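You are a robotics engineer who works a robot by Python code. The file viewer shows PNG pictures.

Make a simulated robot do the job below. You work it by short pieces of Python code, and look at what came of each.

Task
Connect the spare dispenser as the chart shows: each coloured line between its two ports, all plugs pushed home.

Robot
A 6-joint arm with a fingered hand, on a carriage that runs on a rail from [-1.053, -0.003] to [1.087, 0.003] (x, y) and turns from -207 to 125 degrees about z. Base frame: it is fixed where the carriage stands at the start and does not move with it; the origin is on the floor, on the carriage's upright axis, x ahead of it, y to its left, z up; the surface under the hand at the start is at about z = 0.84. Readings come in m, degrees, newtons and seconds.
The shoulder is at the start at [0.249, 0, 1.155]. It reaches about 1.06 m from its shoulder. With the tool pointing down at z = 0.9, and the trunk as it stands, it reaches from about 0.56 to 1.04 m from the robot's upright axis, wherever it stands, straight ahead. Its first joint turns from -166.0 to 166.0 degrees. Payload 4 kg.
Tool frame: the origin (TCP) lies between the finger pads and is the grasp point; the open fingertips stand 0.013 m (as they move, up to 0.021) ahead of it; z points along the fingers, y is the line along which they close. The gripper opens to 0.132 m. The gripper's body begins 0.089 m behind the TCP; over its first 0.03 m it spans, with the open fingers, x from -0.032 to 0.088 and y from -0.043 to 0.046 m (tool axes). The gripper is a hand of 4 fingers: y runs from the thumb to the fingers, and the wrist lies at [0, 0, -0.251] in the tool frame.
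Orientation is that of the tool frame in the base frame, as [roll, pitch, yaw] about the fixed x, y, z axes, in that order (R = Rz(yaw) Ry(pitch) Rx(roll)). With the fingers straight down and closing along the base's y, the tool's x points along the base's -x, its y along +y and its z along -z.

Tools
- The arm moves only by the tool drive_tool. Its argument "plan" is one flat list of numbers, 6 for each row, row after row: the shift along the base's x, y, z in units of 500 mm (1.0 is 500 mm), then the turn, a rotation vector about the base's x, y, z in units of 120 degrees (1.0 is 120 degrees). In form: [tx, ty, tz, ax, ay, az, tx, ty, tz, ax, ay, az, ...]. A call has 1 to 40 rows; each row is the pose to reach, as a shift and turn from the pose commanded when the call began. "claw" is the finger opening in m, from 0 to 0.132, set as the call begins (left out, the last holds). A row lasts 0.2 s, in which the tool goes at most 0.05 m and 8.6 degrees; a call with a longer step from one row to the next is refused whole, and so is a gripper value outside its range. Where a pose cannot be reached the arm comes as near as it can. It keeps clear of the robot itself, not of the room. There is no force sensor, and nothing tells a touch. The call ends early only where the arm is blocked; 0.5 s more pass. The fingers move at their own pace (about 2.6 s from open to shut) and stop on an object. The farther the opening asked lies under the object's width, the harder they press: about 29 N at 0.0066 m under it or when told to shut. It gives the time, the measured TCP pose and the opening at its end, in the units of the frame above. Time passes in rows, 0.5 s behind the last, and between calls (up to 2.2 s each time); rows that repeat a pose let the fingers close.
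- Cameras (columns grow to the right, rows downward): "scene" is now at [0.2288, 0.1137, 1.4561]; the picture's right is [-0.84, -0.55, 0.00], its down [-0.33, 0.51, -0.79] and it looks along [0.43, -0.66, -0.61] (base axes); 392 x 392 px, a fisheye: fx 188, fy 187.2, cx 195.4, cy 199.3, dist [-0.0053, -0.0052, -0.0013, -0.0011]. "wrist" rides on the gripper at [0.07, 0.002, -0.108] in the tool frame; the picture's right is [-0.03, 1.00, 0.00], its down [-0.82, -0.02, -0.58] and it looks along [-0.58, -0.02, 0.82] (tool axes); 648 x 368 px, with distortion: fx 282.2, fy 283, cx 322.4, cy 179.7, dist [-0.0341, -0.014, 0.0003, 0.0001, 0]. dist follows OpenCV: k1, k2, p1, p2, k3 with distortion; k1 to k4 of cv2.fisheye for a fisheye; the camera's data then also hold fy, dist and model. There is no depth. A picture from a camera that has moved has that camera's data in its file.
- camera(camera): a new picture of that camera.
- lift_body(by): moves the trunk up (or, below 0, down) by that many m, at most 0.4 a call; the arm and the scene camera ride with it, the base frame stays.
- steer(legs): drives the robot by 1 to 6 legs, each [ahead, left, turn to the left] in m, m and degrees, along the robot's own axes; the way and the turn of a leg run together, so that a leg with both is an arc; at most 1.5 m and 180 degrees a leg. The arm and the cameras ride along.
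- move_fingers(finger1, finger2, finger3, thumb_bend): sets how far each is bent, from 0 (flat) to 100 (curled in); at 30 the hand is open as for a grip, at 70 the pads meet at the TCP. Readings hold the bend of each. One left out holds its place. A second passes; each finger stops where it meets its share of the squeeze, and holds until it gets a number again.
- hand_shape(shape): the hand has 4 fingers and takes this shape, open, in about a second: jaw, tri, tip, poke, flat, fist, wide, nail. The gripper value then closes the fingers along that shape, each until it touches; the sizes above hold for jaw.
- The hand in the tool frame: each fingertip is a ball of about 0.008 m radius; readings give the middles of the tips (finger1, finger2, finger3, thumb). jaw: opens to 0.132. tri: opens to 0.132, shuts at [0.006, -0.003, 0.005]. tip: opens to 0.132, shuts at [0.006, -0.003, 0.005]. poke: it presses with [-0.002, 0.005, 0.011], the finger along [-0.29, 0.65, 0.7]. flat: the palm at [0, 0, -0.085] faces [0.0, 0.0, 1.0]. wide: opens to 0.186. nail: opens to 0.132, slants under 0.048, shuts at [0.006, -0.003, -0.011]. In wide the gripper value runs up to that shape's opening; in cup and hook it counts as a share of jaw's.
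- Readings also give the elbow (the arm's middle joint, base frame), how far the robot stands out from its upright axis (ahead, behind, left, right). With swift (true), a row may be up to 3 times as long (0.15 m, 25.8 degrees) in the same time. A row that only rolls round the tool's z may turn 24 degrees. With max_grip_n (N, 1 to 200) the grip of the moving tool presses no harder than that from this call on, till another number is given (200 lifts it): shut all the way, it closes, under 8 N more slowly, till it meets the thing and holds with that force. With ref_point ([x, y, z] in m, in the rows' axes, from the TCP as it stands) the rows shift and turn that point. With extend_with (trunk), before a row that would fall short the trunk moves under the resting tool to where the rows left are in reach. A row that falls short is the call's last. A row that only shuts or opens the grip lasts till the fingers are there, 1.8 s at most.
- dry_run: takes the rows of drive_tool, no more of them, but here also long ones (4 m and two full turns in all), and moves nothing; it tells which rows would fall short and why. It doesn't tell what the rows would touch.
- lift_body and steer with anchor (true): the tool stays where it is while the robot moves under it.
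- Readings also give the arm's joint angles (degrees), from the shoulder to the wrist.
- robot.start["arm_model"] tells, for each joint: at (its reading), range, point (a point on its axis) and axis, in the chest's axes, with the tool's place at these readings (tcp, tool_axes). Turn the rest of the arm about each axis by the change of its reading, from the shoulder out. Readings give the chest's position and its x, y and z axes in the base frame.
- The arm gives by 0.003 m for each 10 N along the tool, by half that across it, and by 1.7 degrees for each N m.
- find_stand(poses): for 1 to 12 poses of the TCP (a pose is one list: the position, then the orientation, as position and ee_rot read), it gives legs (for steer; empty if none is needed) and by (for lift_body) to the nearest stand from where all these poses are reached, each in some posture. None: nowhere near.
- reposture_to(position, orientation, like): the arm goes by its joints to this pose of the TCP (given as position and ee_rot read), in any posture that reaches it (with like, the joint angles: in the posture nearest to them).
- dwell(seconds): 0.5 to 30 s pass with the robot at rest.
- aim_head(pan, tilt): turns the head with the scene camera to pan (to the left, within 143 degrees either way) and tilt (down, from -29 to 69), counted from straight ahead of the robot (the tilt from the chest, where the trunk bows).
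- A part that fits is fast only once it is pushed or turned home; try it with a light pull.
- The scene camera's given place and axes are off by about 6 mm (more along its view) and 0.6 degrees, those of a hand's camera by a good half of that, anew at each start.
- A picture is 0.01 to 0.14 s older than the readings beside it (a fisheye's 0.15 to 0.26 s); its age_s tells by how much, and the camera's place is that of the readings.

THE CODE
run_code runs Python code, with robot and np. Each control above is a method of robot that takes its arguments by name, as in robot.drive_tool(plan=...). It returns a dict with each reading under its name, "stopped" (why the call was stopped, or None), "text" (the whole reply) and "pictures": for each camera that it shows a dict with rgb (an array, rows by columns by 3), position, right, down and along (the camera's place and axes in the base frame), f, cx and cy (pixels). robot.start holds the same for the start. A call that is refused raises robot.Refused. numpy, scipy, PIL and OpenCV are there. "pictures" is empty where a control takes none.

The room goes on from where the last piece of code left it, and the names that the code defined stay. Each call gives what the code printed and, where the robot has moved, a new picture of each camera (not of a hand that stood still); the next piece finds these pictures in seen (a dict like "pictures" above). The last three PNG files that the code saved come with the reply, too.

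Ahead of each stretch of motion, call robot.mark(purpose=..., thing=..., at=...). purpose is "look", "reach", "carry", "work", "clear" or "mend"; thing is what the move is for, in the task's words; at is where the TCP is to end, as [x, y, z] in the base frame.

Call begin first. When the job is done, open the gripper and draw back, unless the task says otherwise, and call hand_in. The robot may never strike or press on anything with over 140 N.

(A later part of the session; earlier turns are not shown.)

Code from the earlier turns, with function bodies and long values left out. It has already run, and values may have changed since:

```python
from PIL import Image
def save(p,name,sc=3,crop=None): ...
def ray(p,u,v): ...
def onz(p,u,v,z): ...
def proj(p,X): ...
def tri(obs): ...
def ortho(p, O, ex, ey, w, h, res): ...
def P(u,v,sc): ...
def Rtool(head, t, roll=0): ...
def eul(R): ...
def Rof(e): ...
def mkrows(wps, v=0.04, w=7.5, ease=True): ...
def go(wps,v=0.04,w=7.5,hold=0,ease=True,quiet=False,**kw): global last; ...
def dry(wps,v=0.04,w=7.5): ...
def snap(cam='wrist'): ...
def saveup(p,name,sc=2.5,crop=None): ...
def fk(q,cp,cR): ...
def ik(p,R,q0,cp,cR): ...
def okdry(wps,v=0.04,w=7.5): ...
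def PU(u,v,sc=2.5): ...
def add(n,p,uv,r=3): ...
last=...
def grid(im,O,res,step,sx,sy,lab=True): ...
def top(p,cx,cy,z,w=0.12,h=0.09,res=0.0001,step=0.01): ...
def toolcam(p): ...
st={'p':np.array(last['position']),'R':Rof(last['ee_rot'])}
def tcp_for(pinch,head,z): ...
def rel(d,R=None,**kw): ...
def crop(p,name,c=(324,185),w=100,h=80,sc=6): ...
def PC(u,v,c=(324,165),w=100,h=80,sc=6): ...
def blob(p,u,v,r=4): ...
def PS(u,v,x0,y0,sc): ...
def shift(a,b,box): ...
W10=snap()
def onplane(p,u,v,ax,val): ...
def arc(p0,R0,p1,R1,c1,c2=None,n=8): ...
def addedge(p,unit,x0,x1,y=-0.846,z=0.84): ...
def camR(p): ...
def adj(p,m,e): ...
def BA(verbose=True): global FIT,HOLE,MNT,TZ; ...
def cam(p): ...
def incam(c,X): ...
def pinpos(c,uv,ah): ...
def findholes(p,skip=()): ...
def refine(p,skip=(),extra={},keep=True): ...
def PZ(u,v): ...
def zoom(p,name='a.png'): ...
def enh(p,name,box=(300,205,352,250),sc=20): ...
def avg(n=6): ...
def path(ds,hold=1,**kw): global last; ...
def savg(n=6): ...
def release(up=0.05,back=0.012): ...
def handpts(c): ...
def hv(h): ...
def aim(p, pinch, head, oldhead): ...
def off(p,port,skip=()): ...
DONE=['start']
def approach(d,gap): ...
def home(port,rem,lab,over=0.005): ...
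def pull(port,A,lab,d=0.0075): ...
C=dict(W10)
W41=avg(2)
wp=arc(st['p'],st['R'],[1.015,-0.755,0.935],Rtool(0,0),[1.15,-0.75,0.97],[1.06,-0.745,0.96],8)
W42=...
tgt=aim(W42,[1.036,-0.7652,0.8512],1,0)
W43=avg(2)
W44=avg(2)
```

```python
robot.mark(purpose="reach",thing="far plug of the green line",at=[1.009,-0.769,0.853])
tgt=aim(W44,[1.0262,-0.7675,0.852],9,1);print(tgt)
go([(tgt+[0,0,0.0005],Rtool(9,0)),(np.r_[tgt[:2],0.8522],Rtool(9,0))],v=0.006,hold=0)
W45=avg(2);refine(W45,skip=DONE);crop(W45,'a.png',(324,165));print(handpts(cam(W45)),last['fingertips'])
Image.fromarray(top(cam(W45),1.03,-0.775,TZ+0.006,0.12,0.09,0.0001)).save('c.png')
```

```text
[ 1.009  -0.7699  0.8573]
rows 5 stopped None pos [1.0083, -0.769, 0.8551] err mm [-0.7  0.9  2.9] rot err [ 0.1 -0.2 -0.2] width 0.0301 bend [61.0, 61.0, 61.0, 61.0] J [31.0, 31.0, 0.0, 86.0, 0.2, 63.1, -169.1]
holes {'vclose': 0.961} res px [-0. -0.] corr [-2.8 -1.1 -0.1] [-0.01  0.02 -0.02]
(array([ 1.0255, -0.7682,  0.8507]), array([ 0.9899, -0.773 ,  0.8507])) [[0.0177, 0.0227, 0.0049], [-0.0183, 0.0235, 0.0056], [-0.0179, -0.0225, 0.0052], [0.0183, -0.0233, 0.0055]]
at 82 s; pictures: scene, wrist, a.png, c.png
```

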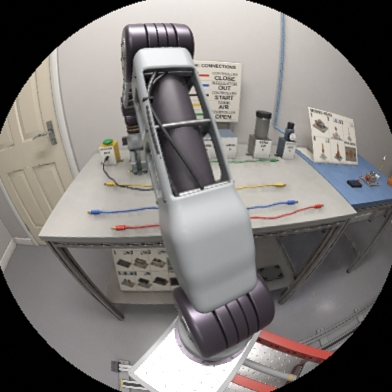

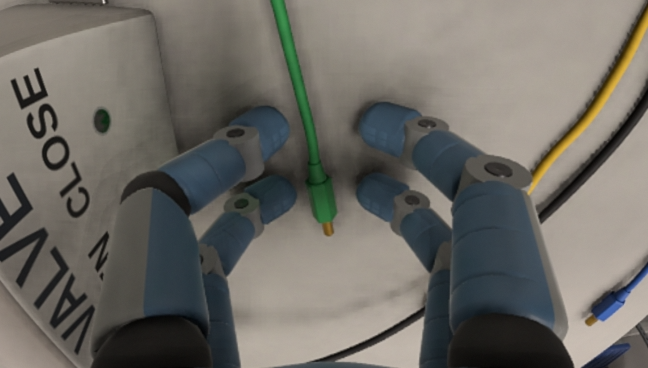

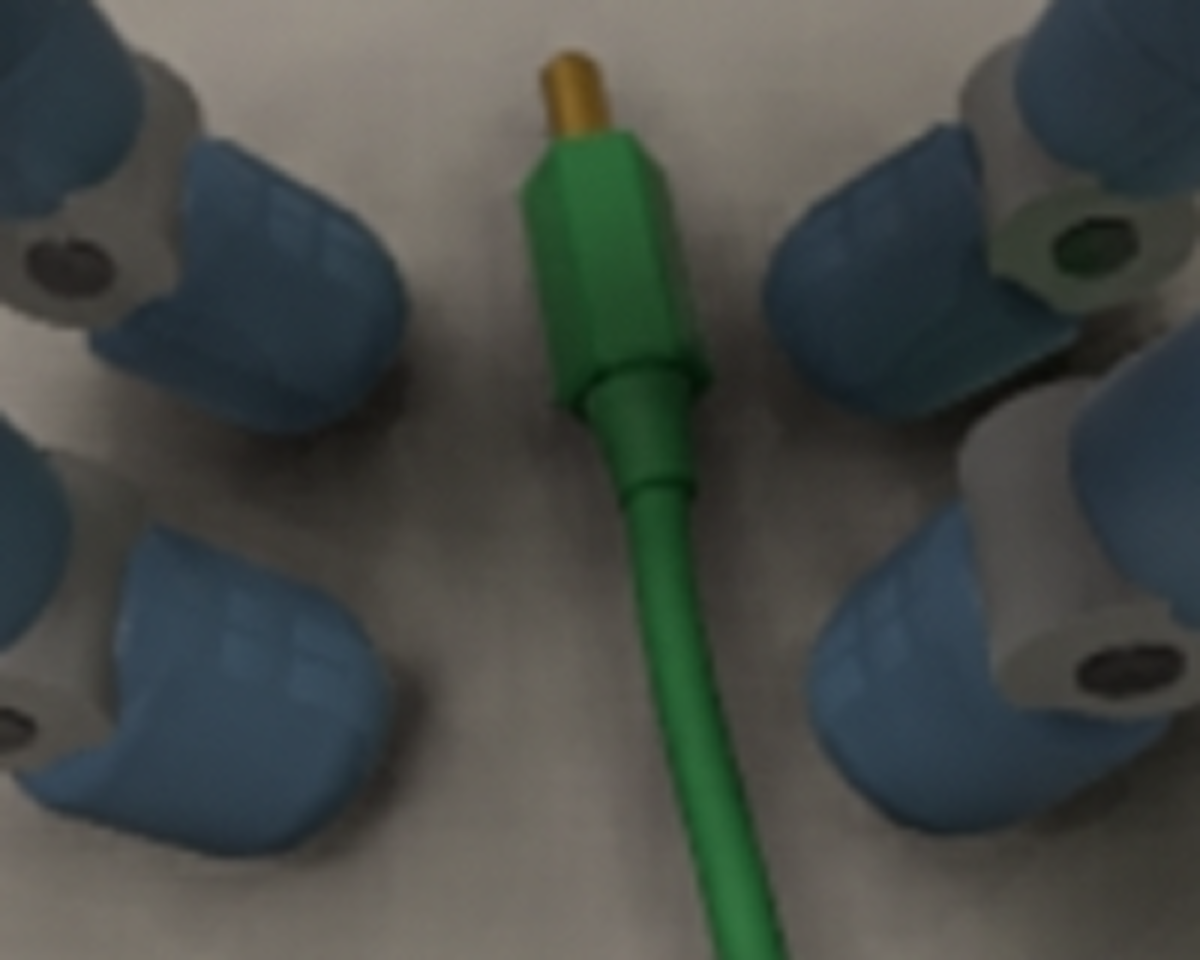

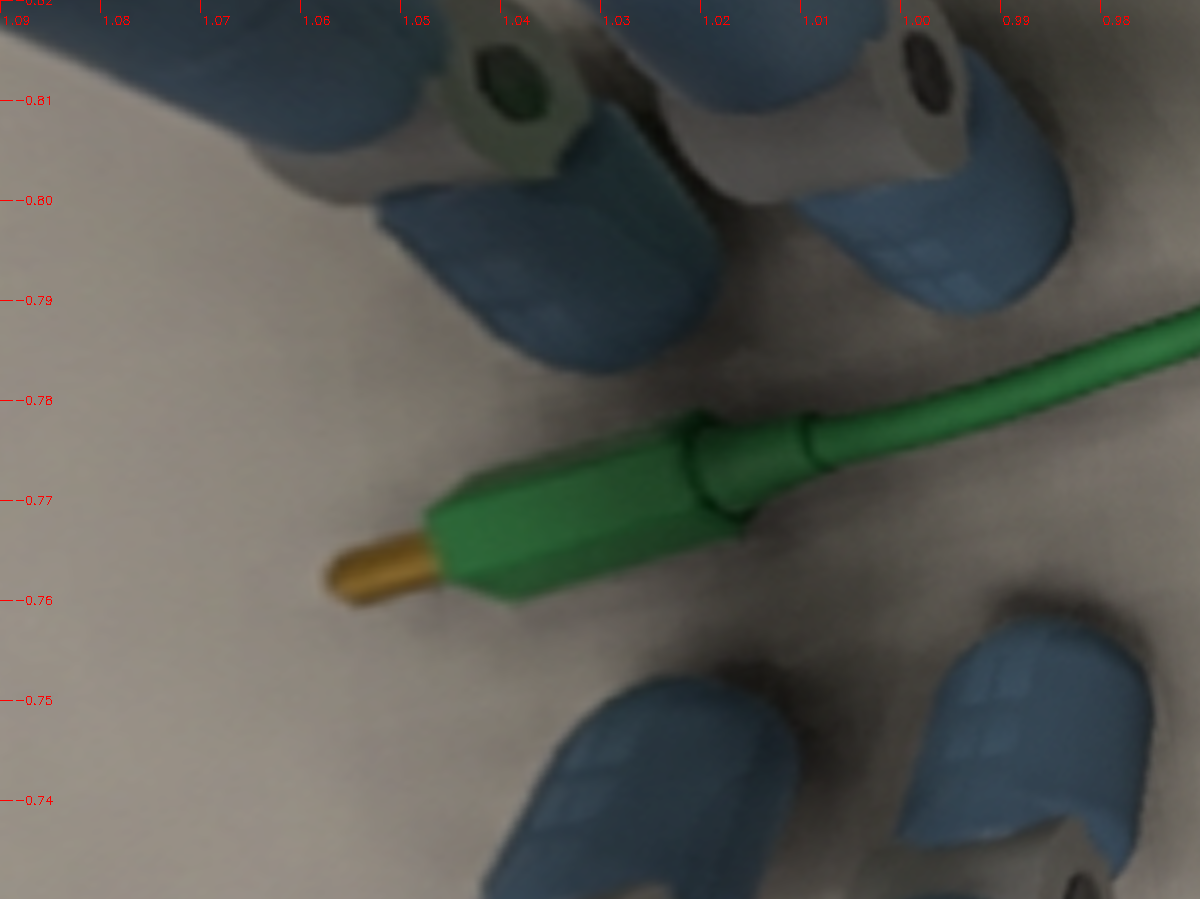

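```python
rel([0,0,0.0],hold=5,claw=0.0)
snap();W46=avg(2);refine(W46,skip=DONE);print(handpts(cam(W46)),last['fingertips']);crop(W46,'a.png',(324,165))
robot.mark(purpose="carry",thing="green plug to valve OPEN",at=[1.03,-0.78,0.894])
rel([0.002,0.004,0.025],v=0.009)
W47=avg(2);print(handpts(cam(W47)),last['fingertips']);crop(W47,'b.png',(324,165))
```

```text
rows 6 stopped None pos [1.0097, -0.7704, 0.8559] err mm [ 0.7 -0.5  3.7] rot err [-0.4  0.  -0.1] width 0.0 bend [69.0, 69.0, 69.0, 70.0] J [30.9, 30.9, 0.0, 86.0, -0.2, 62.8, -168.9]
holes {'vclose': 0.958} res px [-0. -0.] corr [-2.1 -1.8  0.3] [-0.02  0.02 -0.02]
(array([ 1.0263, -0.7702,  0.8502]), array([ 0.9907, -0.7749,  0.8503])) [[0.018, 0.0103, 0.0065], [-0.0179, 0.0104, 0.004], [-0.0173, -0.0102, 0.004], [0.0181, -0.0043, 0.0061]]
rows 5 stopped None pos [1.0096, -0.7652, 0.8754] err mm [-1.4  0.7 -1.8] rot err [-0.1 -0.1 -0. ] width 0.0 bend [69.0, 70.0, 71.0, 70.0] J [30.7, 29.4, 0.0, 85.3, 0.1, 65.2, -168.8]
(array([ 1.0285, -0.7616,  0.8713]), array([ 0.9929, -0.7664,  0.8713])) [[0.018, 0.0103, 0.0065], [-0.0184, 0.0084, 0.0044], [-0.0177, -0.007, 0.0029], [0.0181, -0.0043, 0.0061]]
at 86 s; pictures: scene, wrist, a.png, b.png
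```

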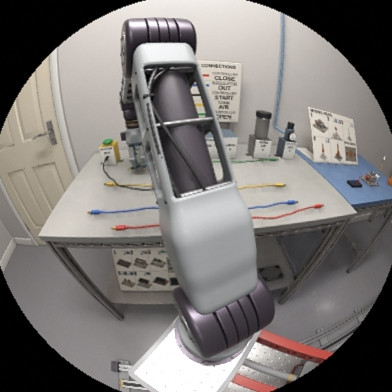

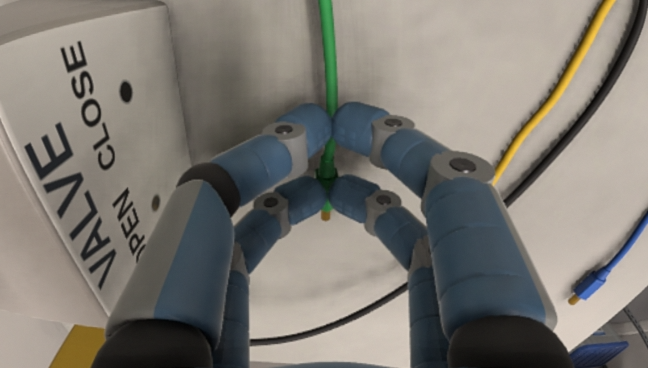

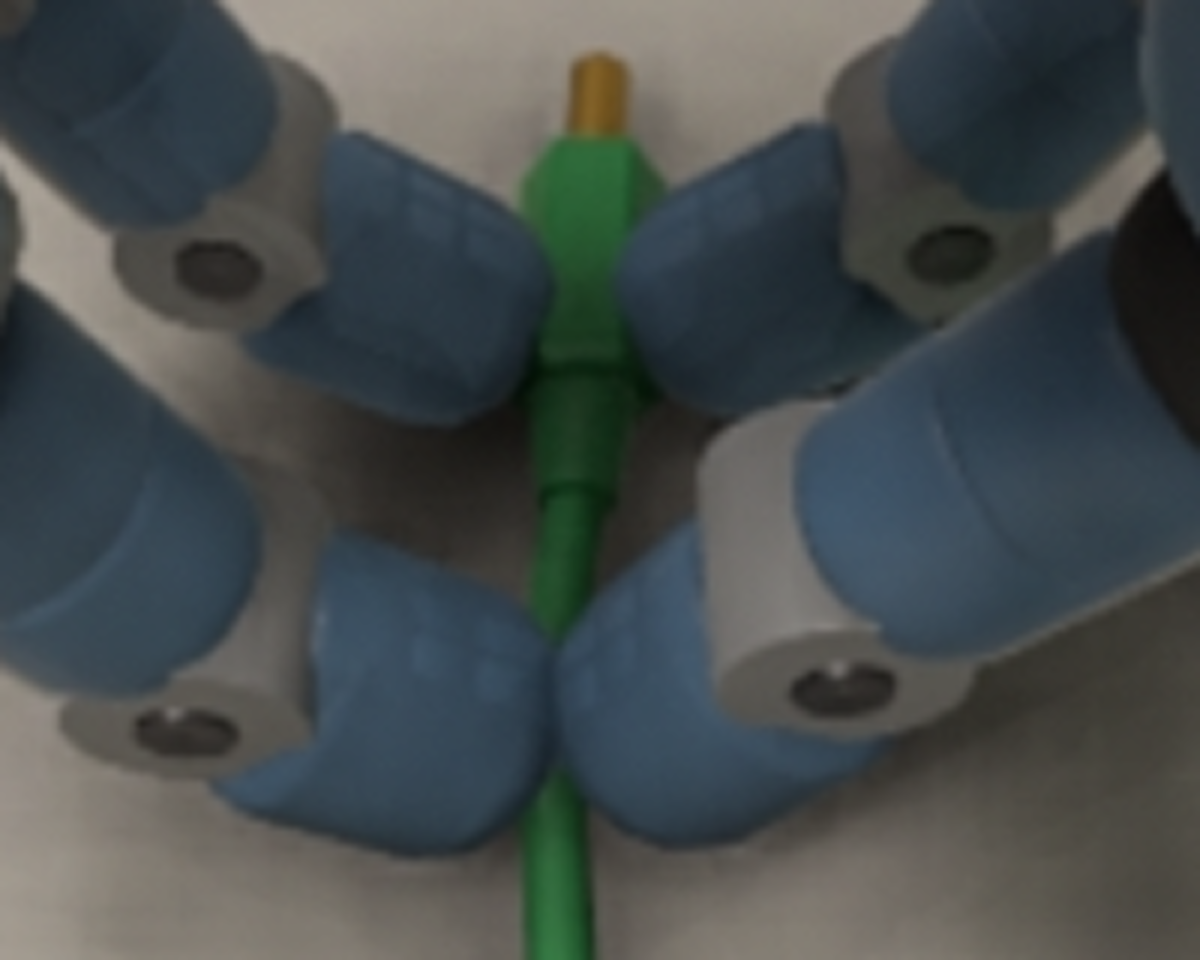

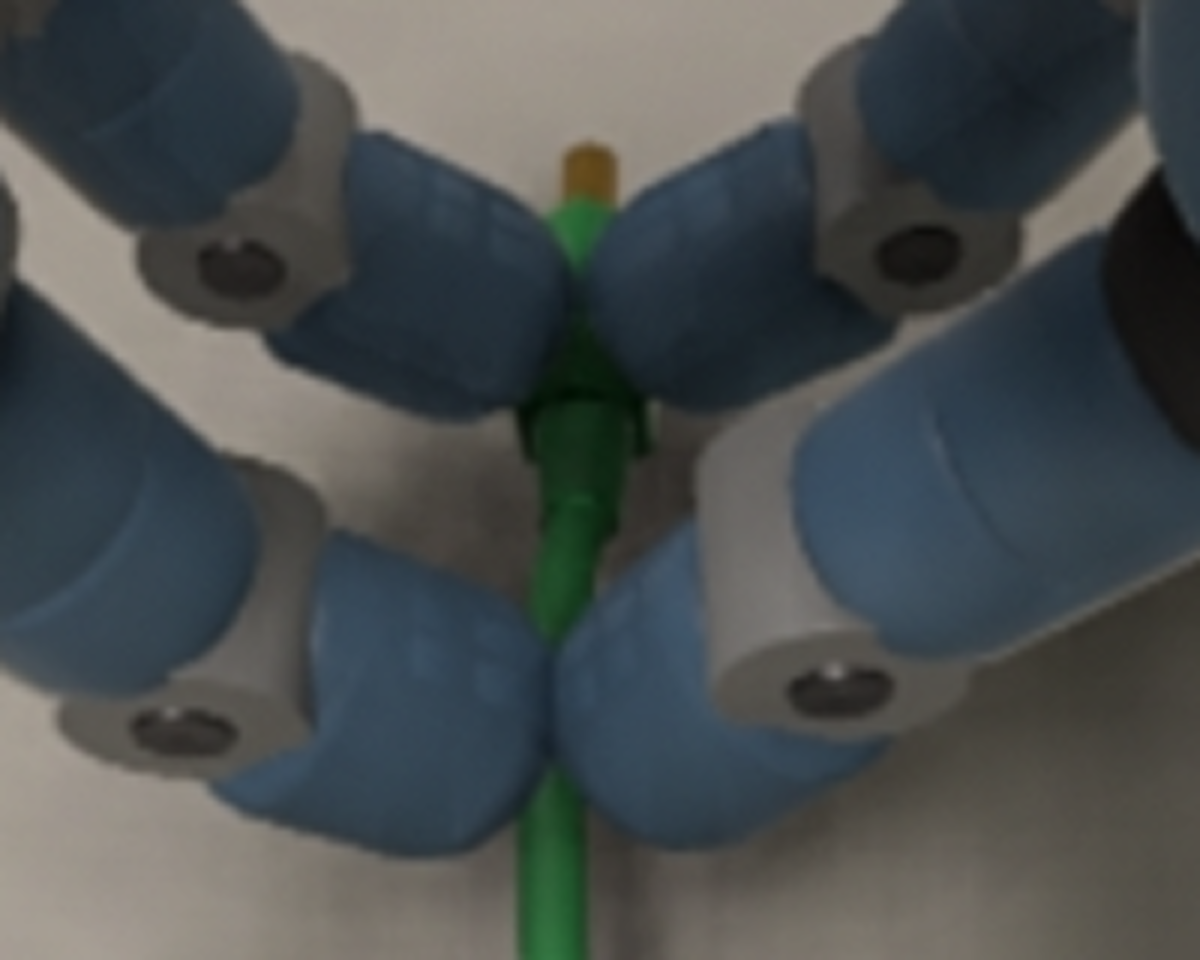

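```python
robot.mark(purpose="mend",thing="green plug: set down and grip with the nails",at=[1.035,-0.738,0.86])
go([([1.025,-0.745,0.876],Rtool(3,0)),([1.035,-0.738,0.862],Rtool(-3,0))],v=0.01)
path([[0,0,0],[0,0,0],[0,0,0],[0,0,0.012],[0,0,0.028]],hold=0,claw=0.03)
r=robot.hand_shape(shape='nail');last=r;print(r['fingertips'],r['width'])
W48=avg(2);refine(W48,skip=DONE);saveup(W48,'a.png');print(handpts(cam(W48)))
Image.fromarray(top(cam(W48),1.05,-0.745,TZ+0.006,0.12,0.09,0.0001)).save('c.png')
```

```text
rows 6 stopped None pos [1.0326, -0.7382, 0.8626] err mm [-2.4 -0.2  0.6] rot err [ 0.1 -0.2 -0.2] width 0.0 bend [69.0, 70.0, 71.0, 70.0] J [27.7, 28.0, 0.0, 89.7, 0.3, 62.3, -153.9]
stopped None cmd [ 1.035 -0.738  0.89 ] pos [1.0349, -0.7383, 0.8863] rot [179.7, 0.1, 177.1] width 0.0295 bend [61.0, 61.0, 61.0, 61.0]
[[0.0183, 0.0726, 0.0065], [-0.0183, 0.0725, 0.0055], [-0.0179, -0.0732, 0.0059], [0.0194, -0.0734, 0.0058]] 0.1248
holes {'vclose': 0.976} res px [-0. -0.] corr [-2.2 -0.5  0.3] [-0.01  0.02 -0.03]
(array([ 1.0525, -0.7398,  0.8836]), array([ 1.0166, -0.7371,  0.8836]))
at 90 s; pictures: scene, wrist, a.png, c.png
```

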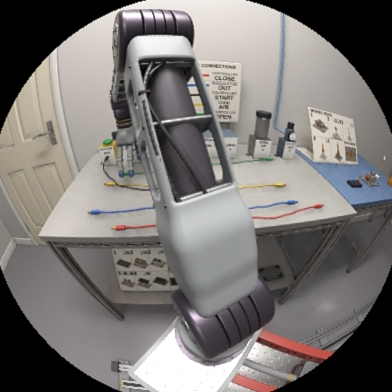

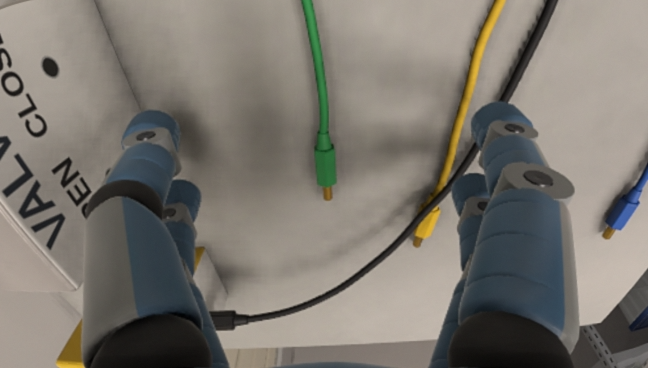

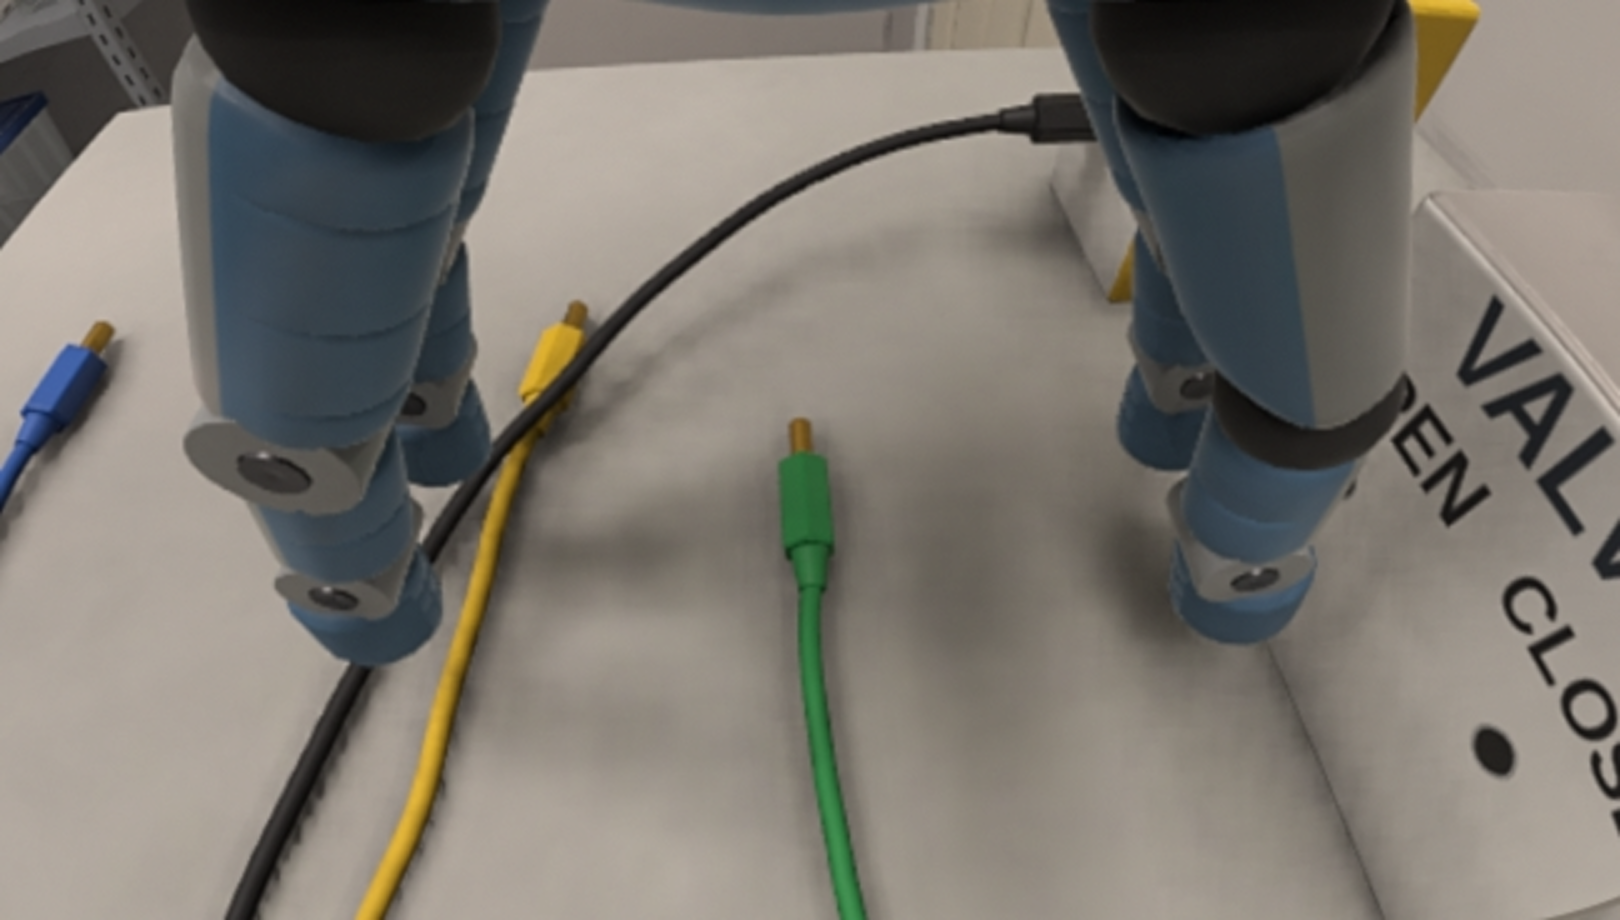

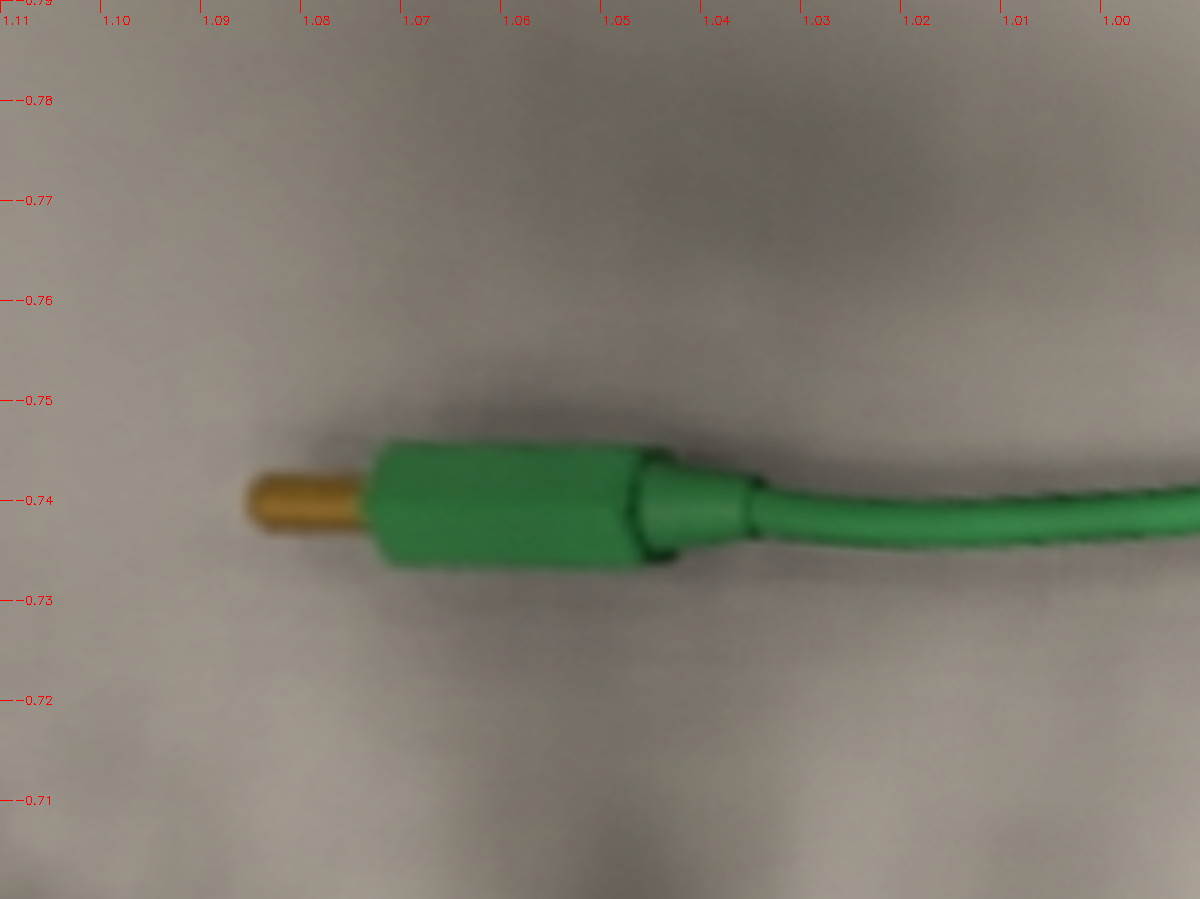

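```python
robot.mark(purpose="reach",thing="far plug of the green line",at=[1.035,-0.738,0.845])
tgt=aim(W48,[1.053,-0.7395,0.865],1,-3);print(tgt)
go([(tgt,Rtool(1,0))],v=0.004,hold=5,claw=0.024)
snap();W49=avg(2);refine(W49,skip=DONE);saveup(W49,'a.png');crop(W49,'b.png',(324,185));print(handpts(cam(W49)),last['fingertips'])
print(robot.dry_run(plan=[0,0,0,0,0,0])['text'])
```

```text
[ 1.0355 -0.739   0.8714]
rows 12 stopped None pos [1.035, -0.738, 0.8693] err mm [-0.5  1.  -2.1] rot err [ 0.1 -0.1 -0.2] width 0.0219 bend [69.0, 70.0, 69.0, 52.0] J [27.5, 27.7, 0.0, 88.9, 0.0, 63.3, -157.6]
holes {'vopen': 0.979, 'vclose': 0.972} res px [-0.1 -0.   0.1  0. ] corr [-1.7 -1.  -1. ] [ 0.    0.01 -0.05]
(array([ 1.0525, -0.7411,  0.865 ]), array([ 1.0166, -0.741 ,  0.865 ])) [[0.0181, 0.0185, -0.0103], [-0.0183, 0.0184, -0.0103], [-0.0184, -0.0189, -0.0114], [0.0177, -0.02, -0.0116]]
every row is in reach
fingertips at the last pose, as now bent (base frame): [[1.017, -0.721, 0.881], [1.053, -0.721, 0.881], [1.053, -0.758, 0.881], [1.017, -0.76, 0.881]]
at 93 s; pictures: scene, wrist, a.png, b.png
```

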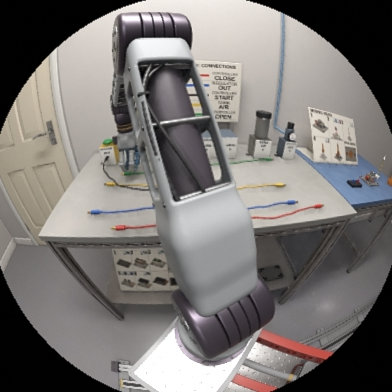

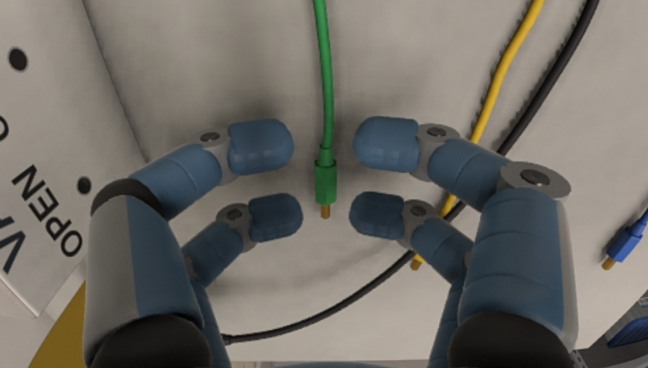

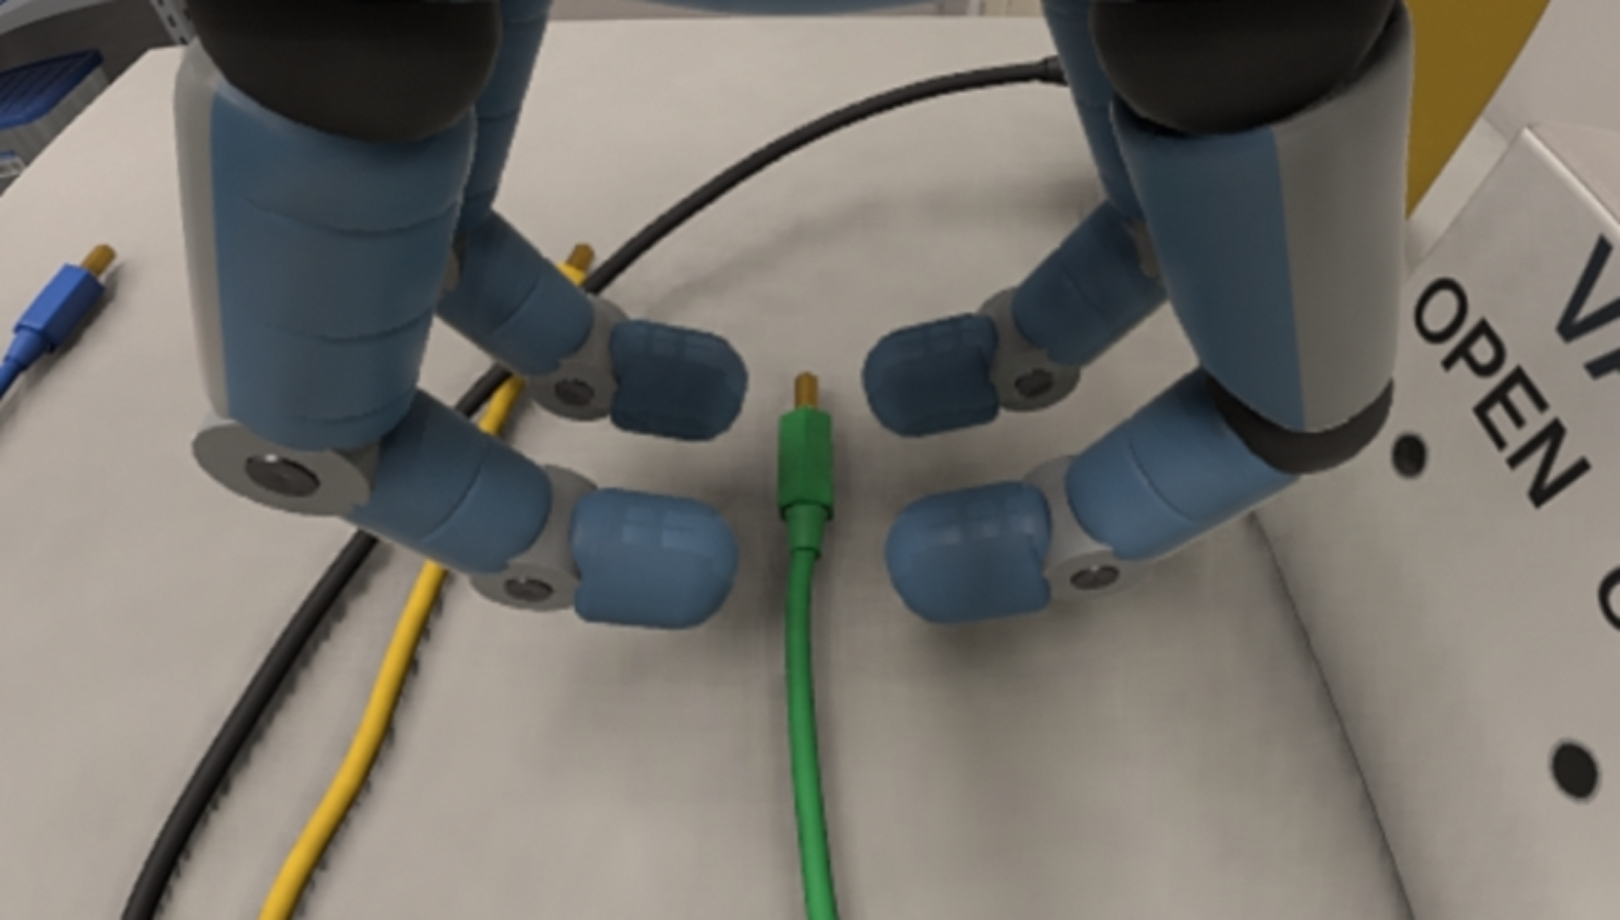

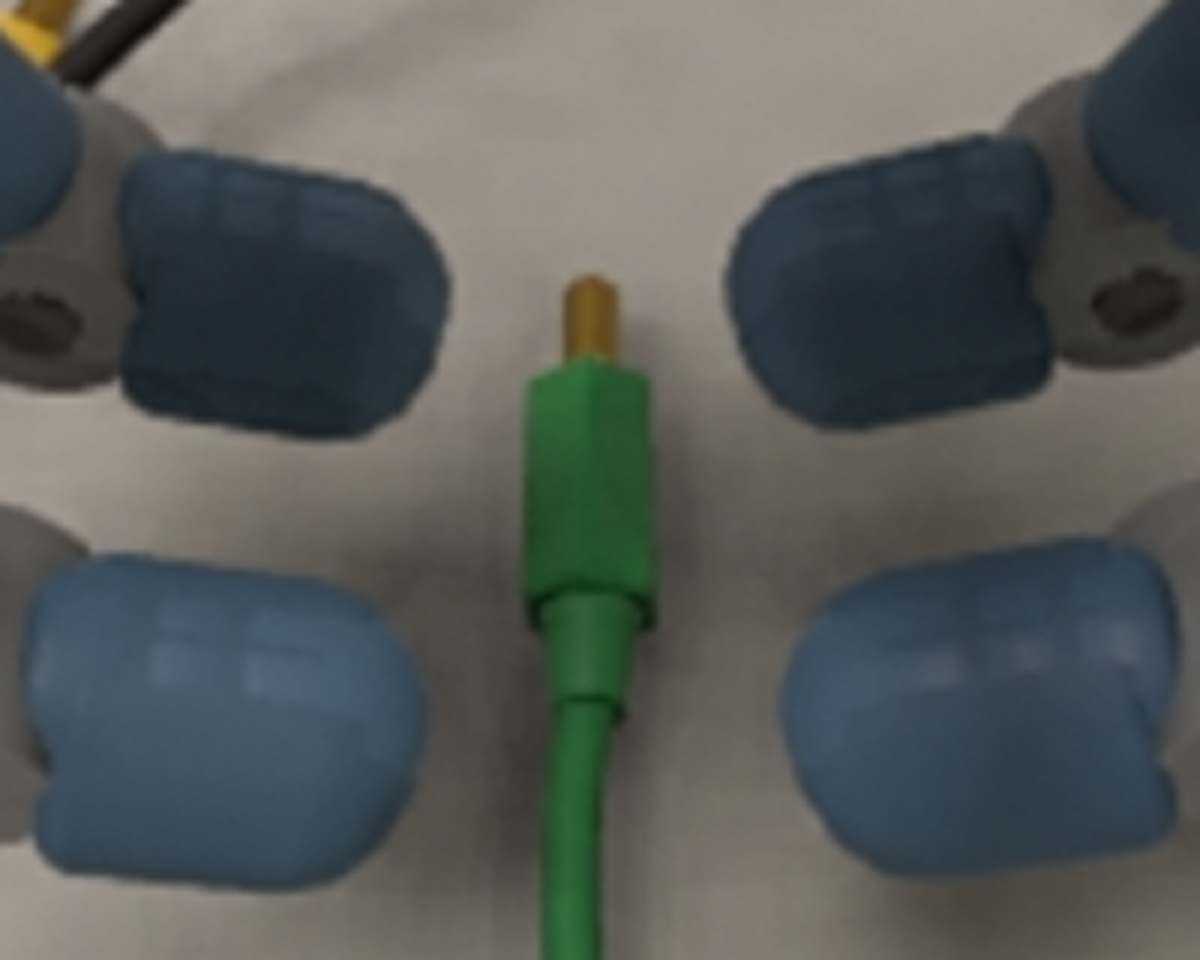

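```python
path([[0.0005,0.0012,-0.01],[0.0005,0.0012,-0.02],[0.0005,0.0012,-0.027],[0.0005,0.0012,-0.031],[0.0005,0.0012,-0.033]],hold=0)
W50=avg(2);refine(W50,skip=DONE);crop(W50,'a.png',(324,185));print(handpts(cam(W50)),last['fingertips'])
rel([0,0,0.0],hold=5,claw=0.0,max_grip_n=5)
snap();W51=avg(2);refine(W51,skip=DONE);print(handpts(cam(W51)),last['fingertips']);crop(W51,'b.png',(324,185))
```

```text
stopped None cmd [ 1.036  -0.7378  0.8384] pos [1.0366, -0.7384, 0.8372] rot [-180.0, 0.2, -179.2] width 0.0224 bend [68.0, 68.0, 68.0, 52.0]
holes {'vopen': 0.956} res px [-0. -0.] corr [-1.9 -1.4  0.5] [-0.02  0.01 -0.03]
(array([ 1.0539, -0.7395,  0.8325]), array([ 1.018 , -0.7392,  0.8325])) [[0.0182, 0.0198, -0.0115], [-0.0181, 0.02, -0.0111], [-0.0179, -0.0202, -0.0112], [0.0177, -0.02, -0.0116]]
rows 6 stopped None pos [1.0366, -0.7379, 0.8376] err mm [ 0.6 -0.1 -0.8] rot err [ 0.1 -0.1 -0.2] width 0.0039 bend [75.0, 73.0, 72.0, 60.0] J [27.2, 29.4, 0.0, 91.4, -0.1, 59.1, -157.3]
holes {'vopen': 0.942} res px [-0. -0.] corr [-1.9 -1.4  0.5] [-0.02  0.01 -0.03]
(array([ 1.054 , -0.739 ,  0.8329]), array([ 1.0181, -0.7387,  0.8329])) [[0.0178, 0.0068, -0.0098], [-0.0176, 0.0117, -0.0105], [-0.0177, -0.0132, -0.012], [0.0181, -0.0083, -0.01]]
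at 96 s; pictures: scene, wrist, a.png, b.png
```

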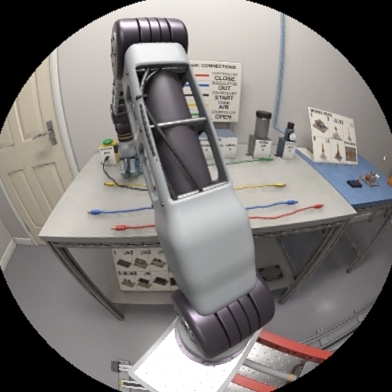

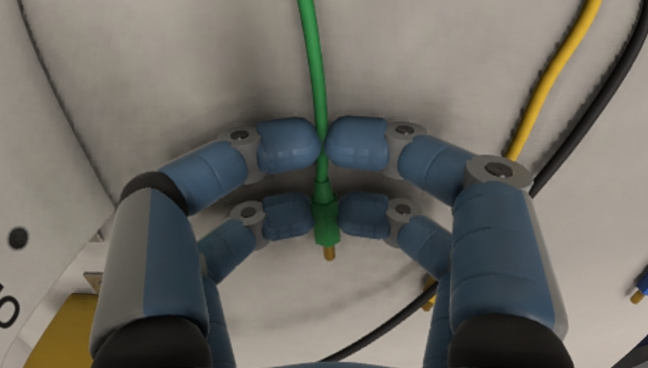

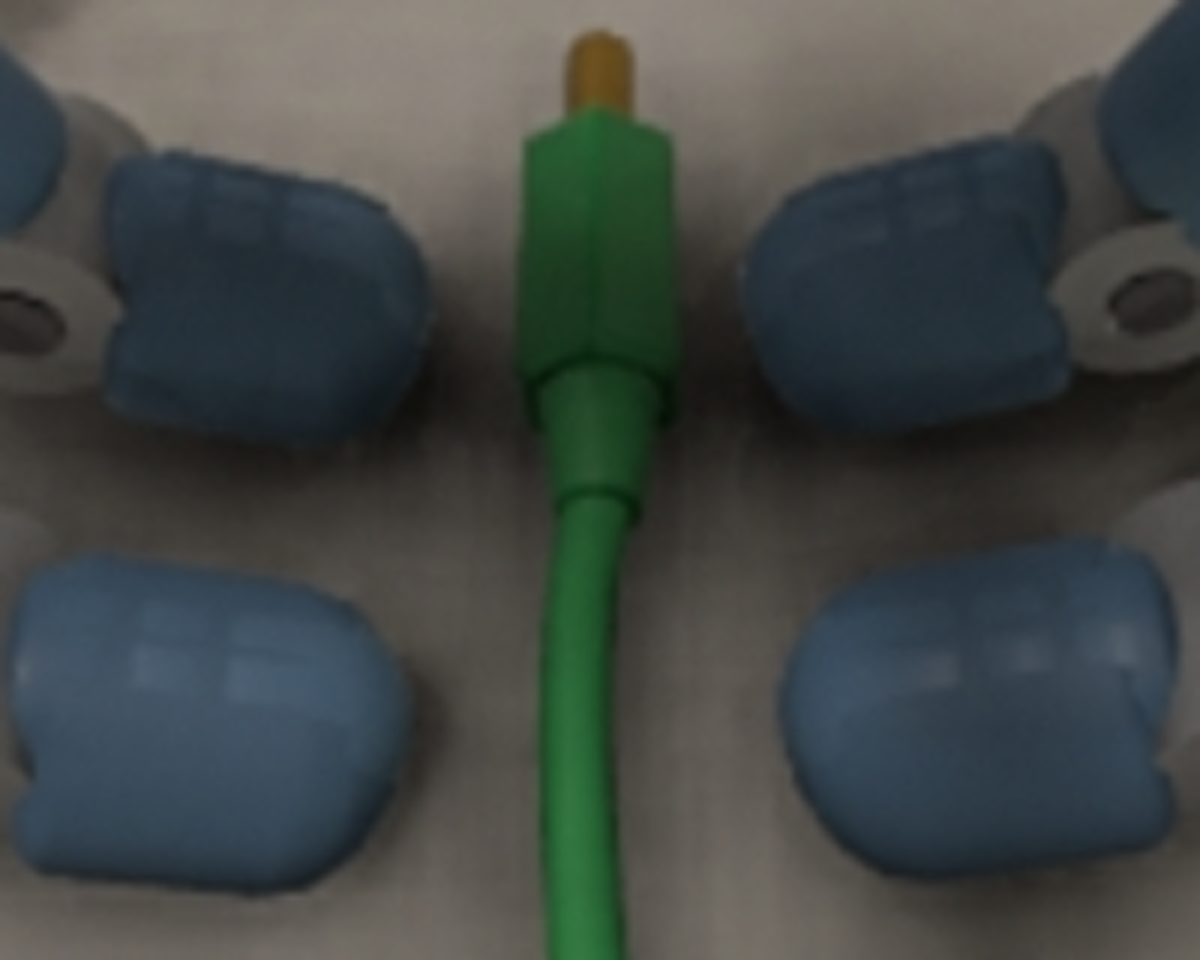

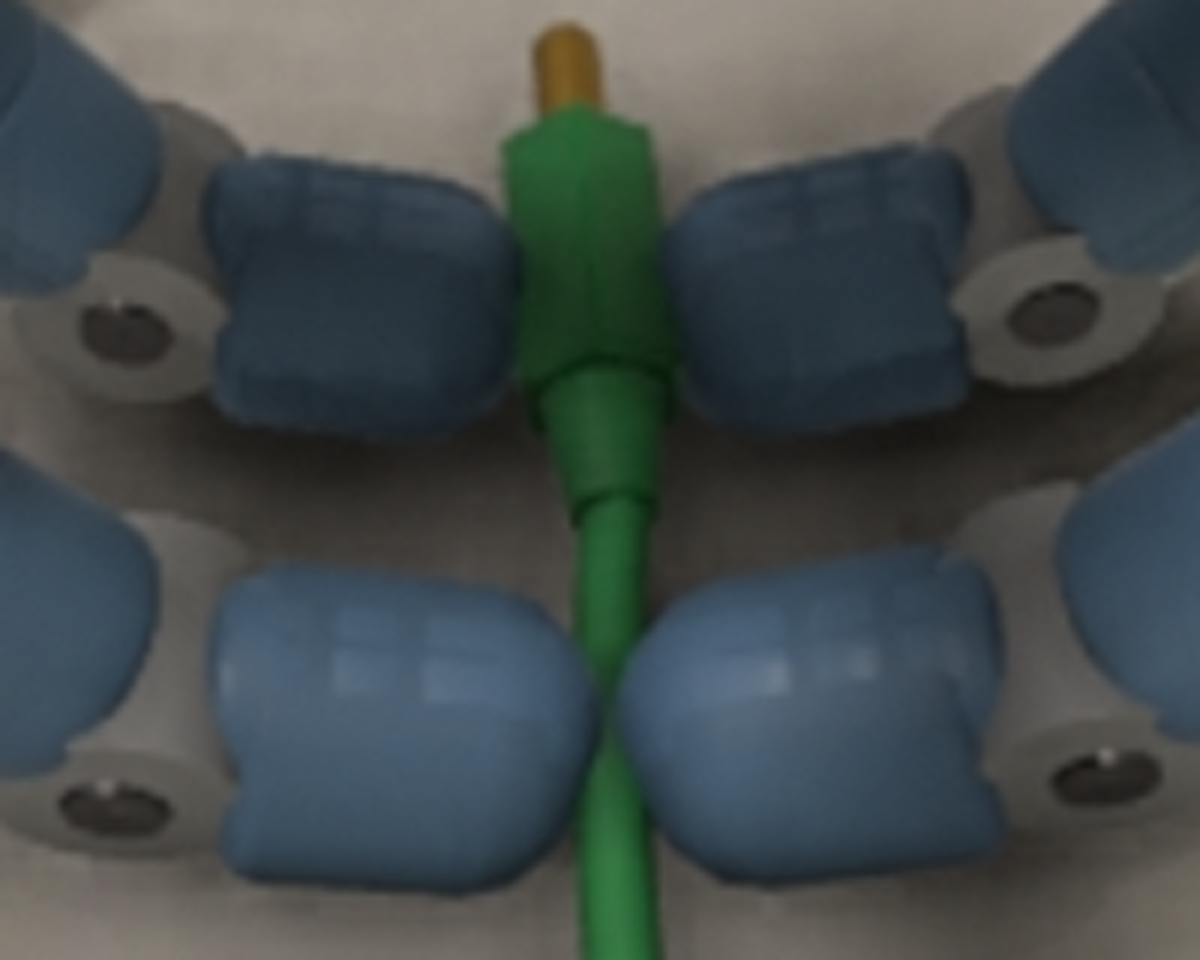

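```python
robot.mark(purpose="carry",thing="green plug to valve OPEN",at=[1.03,-0.78,0.877])
path([[0,0,0.006],[0,0,0.014],[0,0,0.022],[0,0,0.03]],hold=0)
W52=avg(2);print(handpts(cam(W52)),last['fingertips']);crop(W52,'b.png',(324,185));print(shift(W51,W52,(316,232,342,262)))
```

```text
stopped None cmd [ 1.036  -0.7378  0.8684] pos [1.0352, -0.7382, 0.8663] rot [-180.0, 0.2, -179.2] width 0.0032 bend [75.0, 73.0, 72.0, 60.0]
(array([ 1.0547, -0.7392,  0.8626]), array([ 1.0188, -0.739 ,  0.8626])) [[0.0178, 0.0068, -0.0098], [-0.0181, 0.0111, -0.0113], [-0.0177, -0.0132, -0.012], [0.0181, -0.0083, -0.01]]
[-0.88 -0.48  0.99]
at 97 s; pictures: scene, wrist, b.png
```

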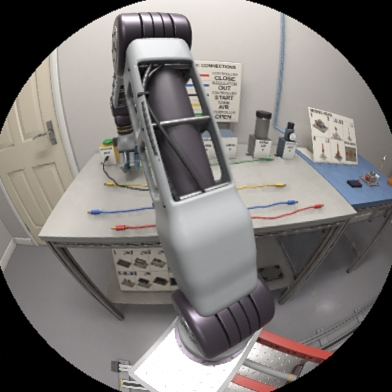

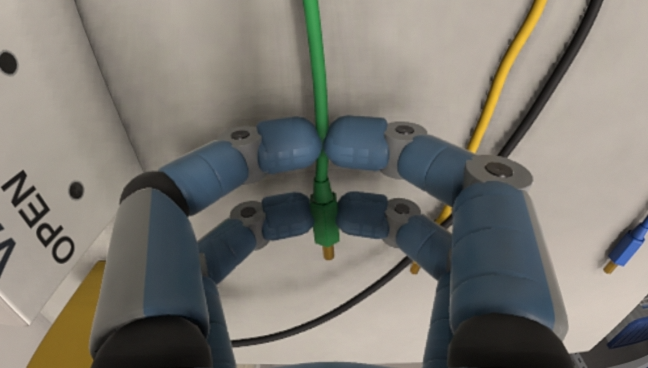

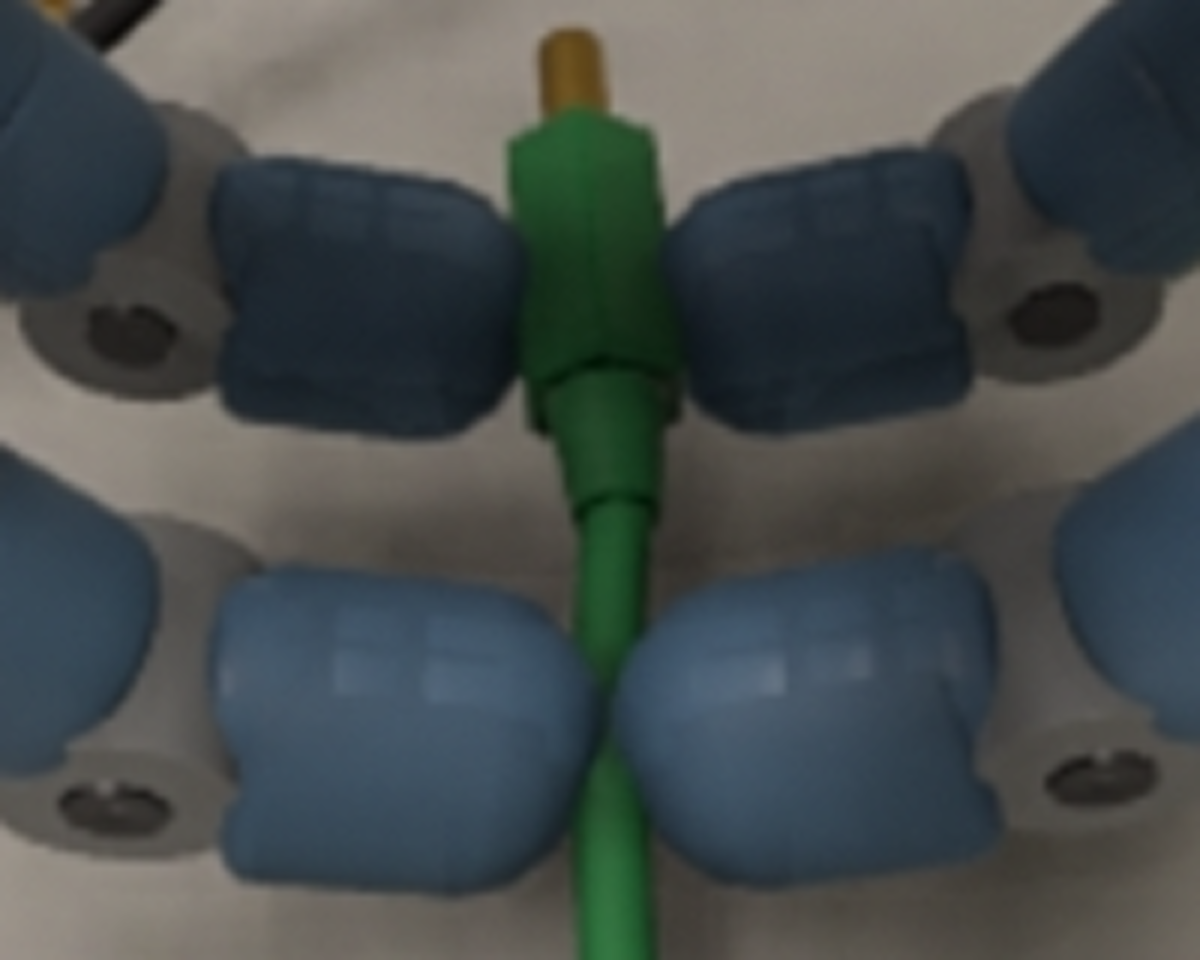

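```python
def PN(u,v): return PC(u,v,(324,185))
c=cam(W51);X=onplane(c,*PN(566,55),2,TZ+0.0065);AH=np.linalg.norm((X-c['position'])[:2]);print('AH',AH,c['position'][2]-X[2])
wp=arc(st['p'],st['R'],[1.0295,-0.765,0.8755],Rtool(-91,0),[1.09,-0.70,0.93],[1.04,-0.66,0.92],10)
if okdry(wp,0.025):
    go(wp,v=0.025,hold=1,max_grip_n=12)
    W53=avg(3);refine(W53,skip=DONE);saveup(W53,'a.png');crop(W53,'b.png',(324,235));print(handpts(cam(W53)),last['fingertips']);print(shift(W52,W53,(316,228,340,250)))
```

```text
AH 0.11716310361541156 0.09726787194942865
rows 16 stopped None pos [1.0297, -0.7672, 0.8746] err mm [ 0.2 -2.2 -0.9] rot err [ 0.1 -0.   0.1] width 0.0025 bend [75.0, 74.0, 73.0, 61.0] J [29.0, 30.7, 0.0, 83.0, 0.0, 66.4, -67.3]
holes {'vopen': 0.981, 'vclose': 0.983} res px [-0.1  0.1  0.1 -0.1] corr [ 0.5 -0.4 -1.4] [ 0.02 -0.03  0.01]
(array([ 1.0282, -0.7877,  0.8713]), array([ 1.0295, -0.7519,  0.8714])) [[0.0177, 0.0073, -0.0114], [-0.0179, 0.0116, -0.0118], [-0.018, -0.0123, -0.0105], [0.0187, -0.0091, -0.0116]]
[-0.16  1.14  0.97]
at 101 s; pictures: scene, wrist, a.png, b.png
```

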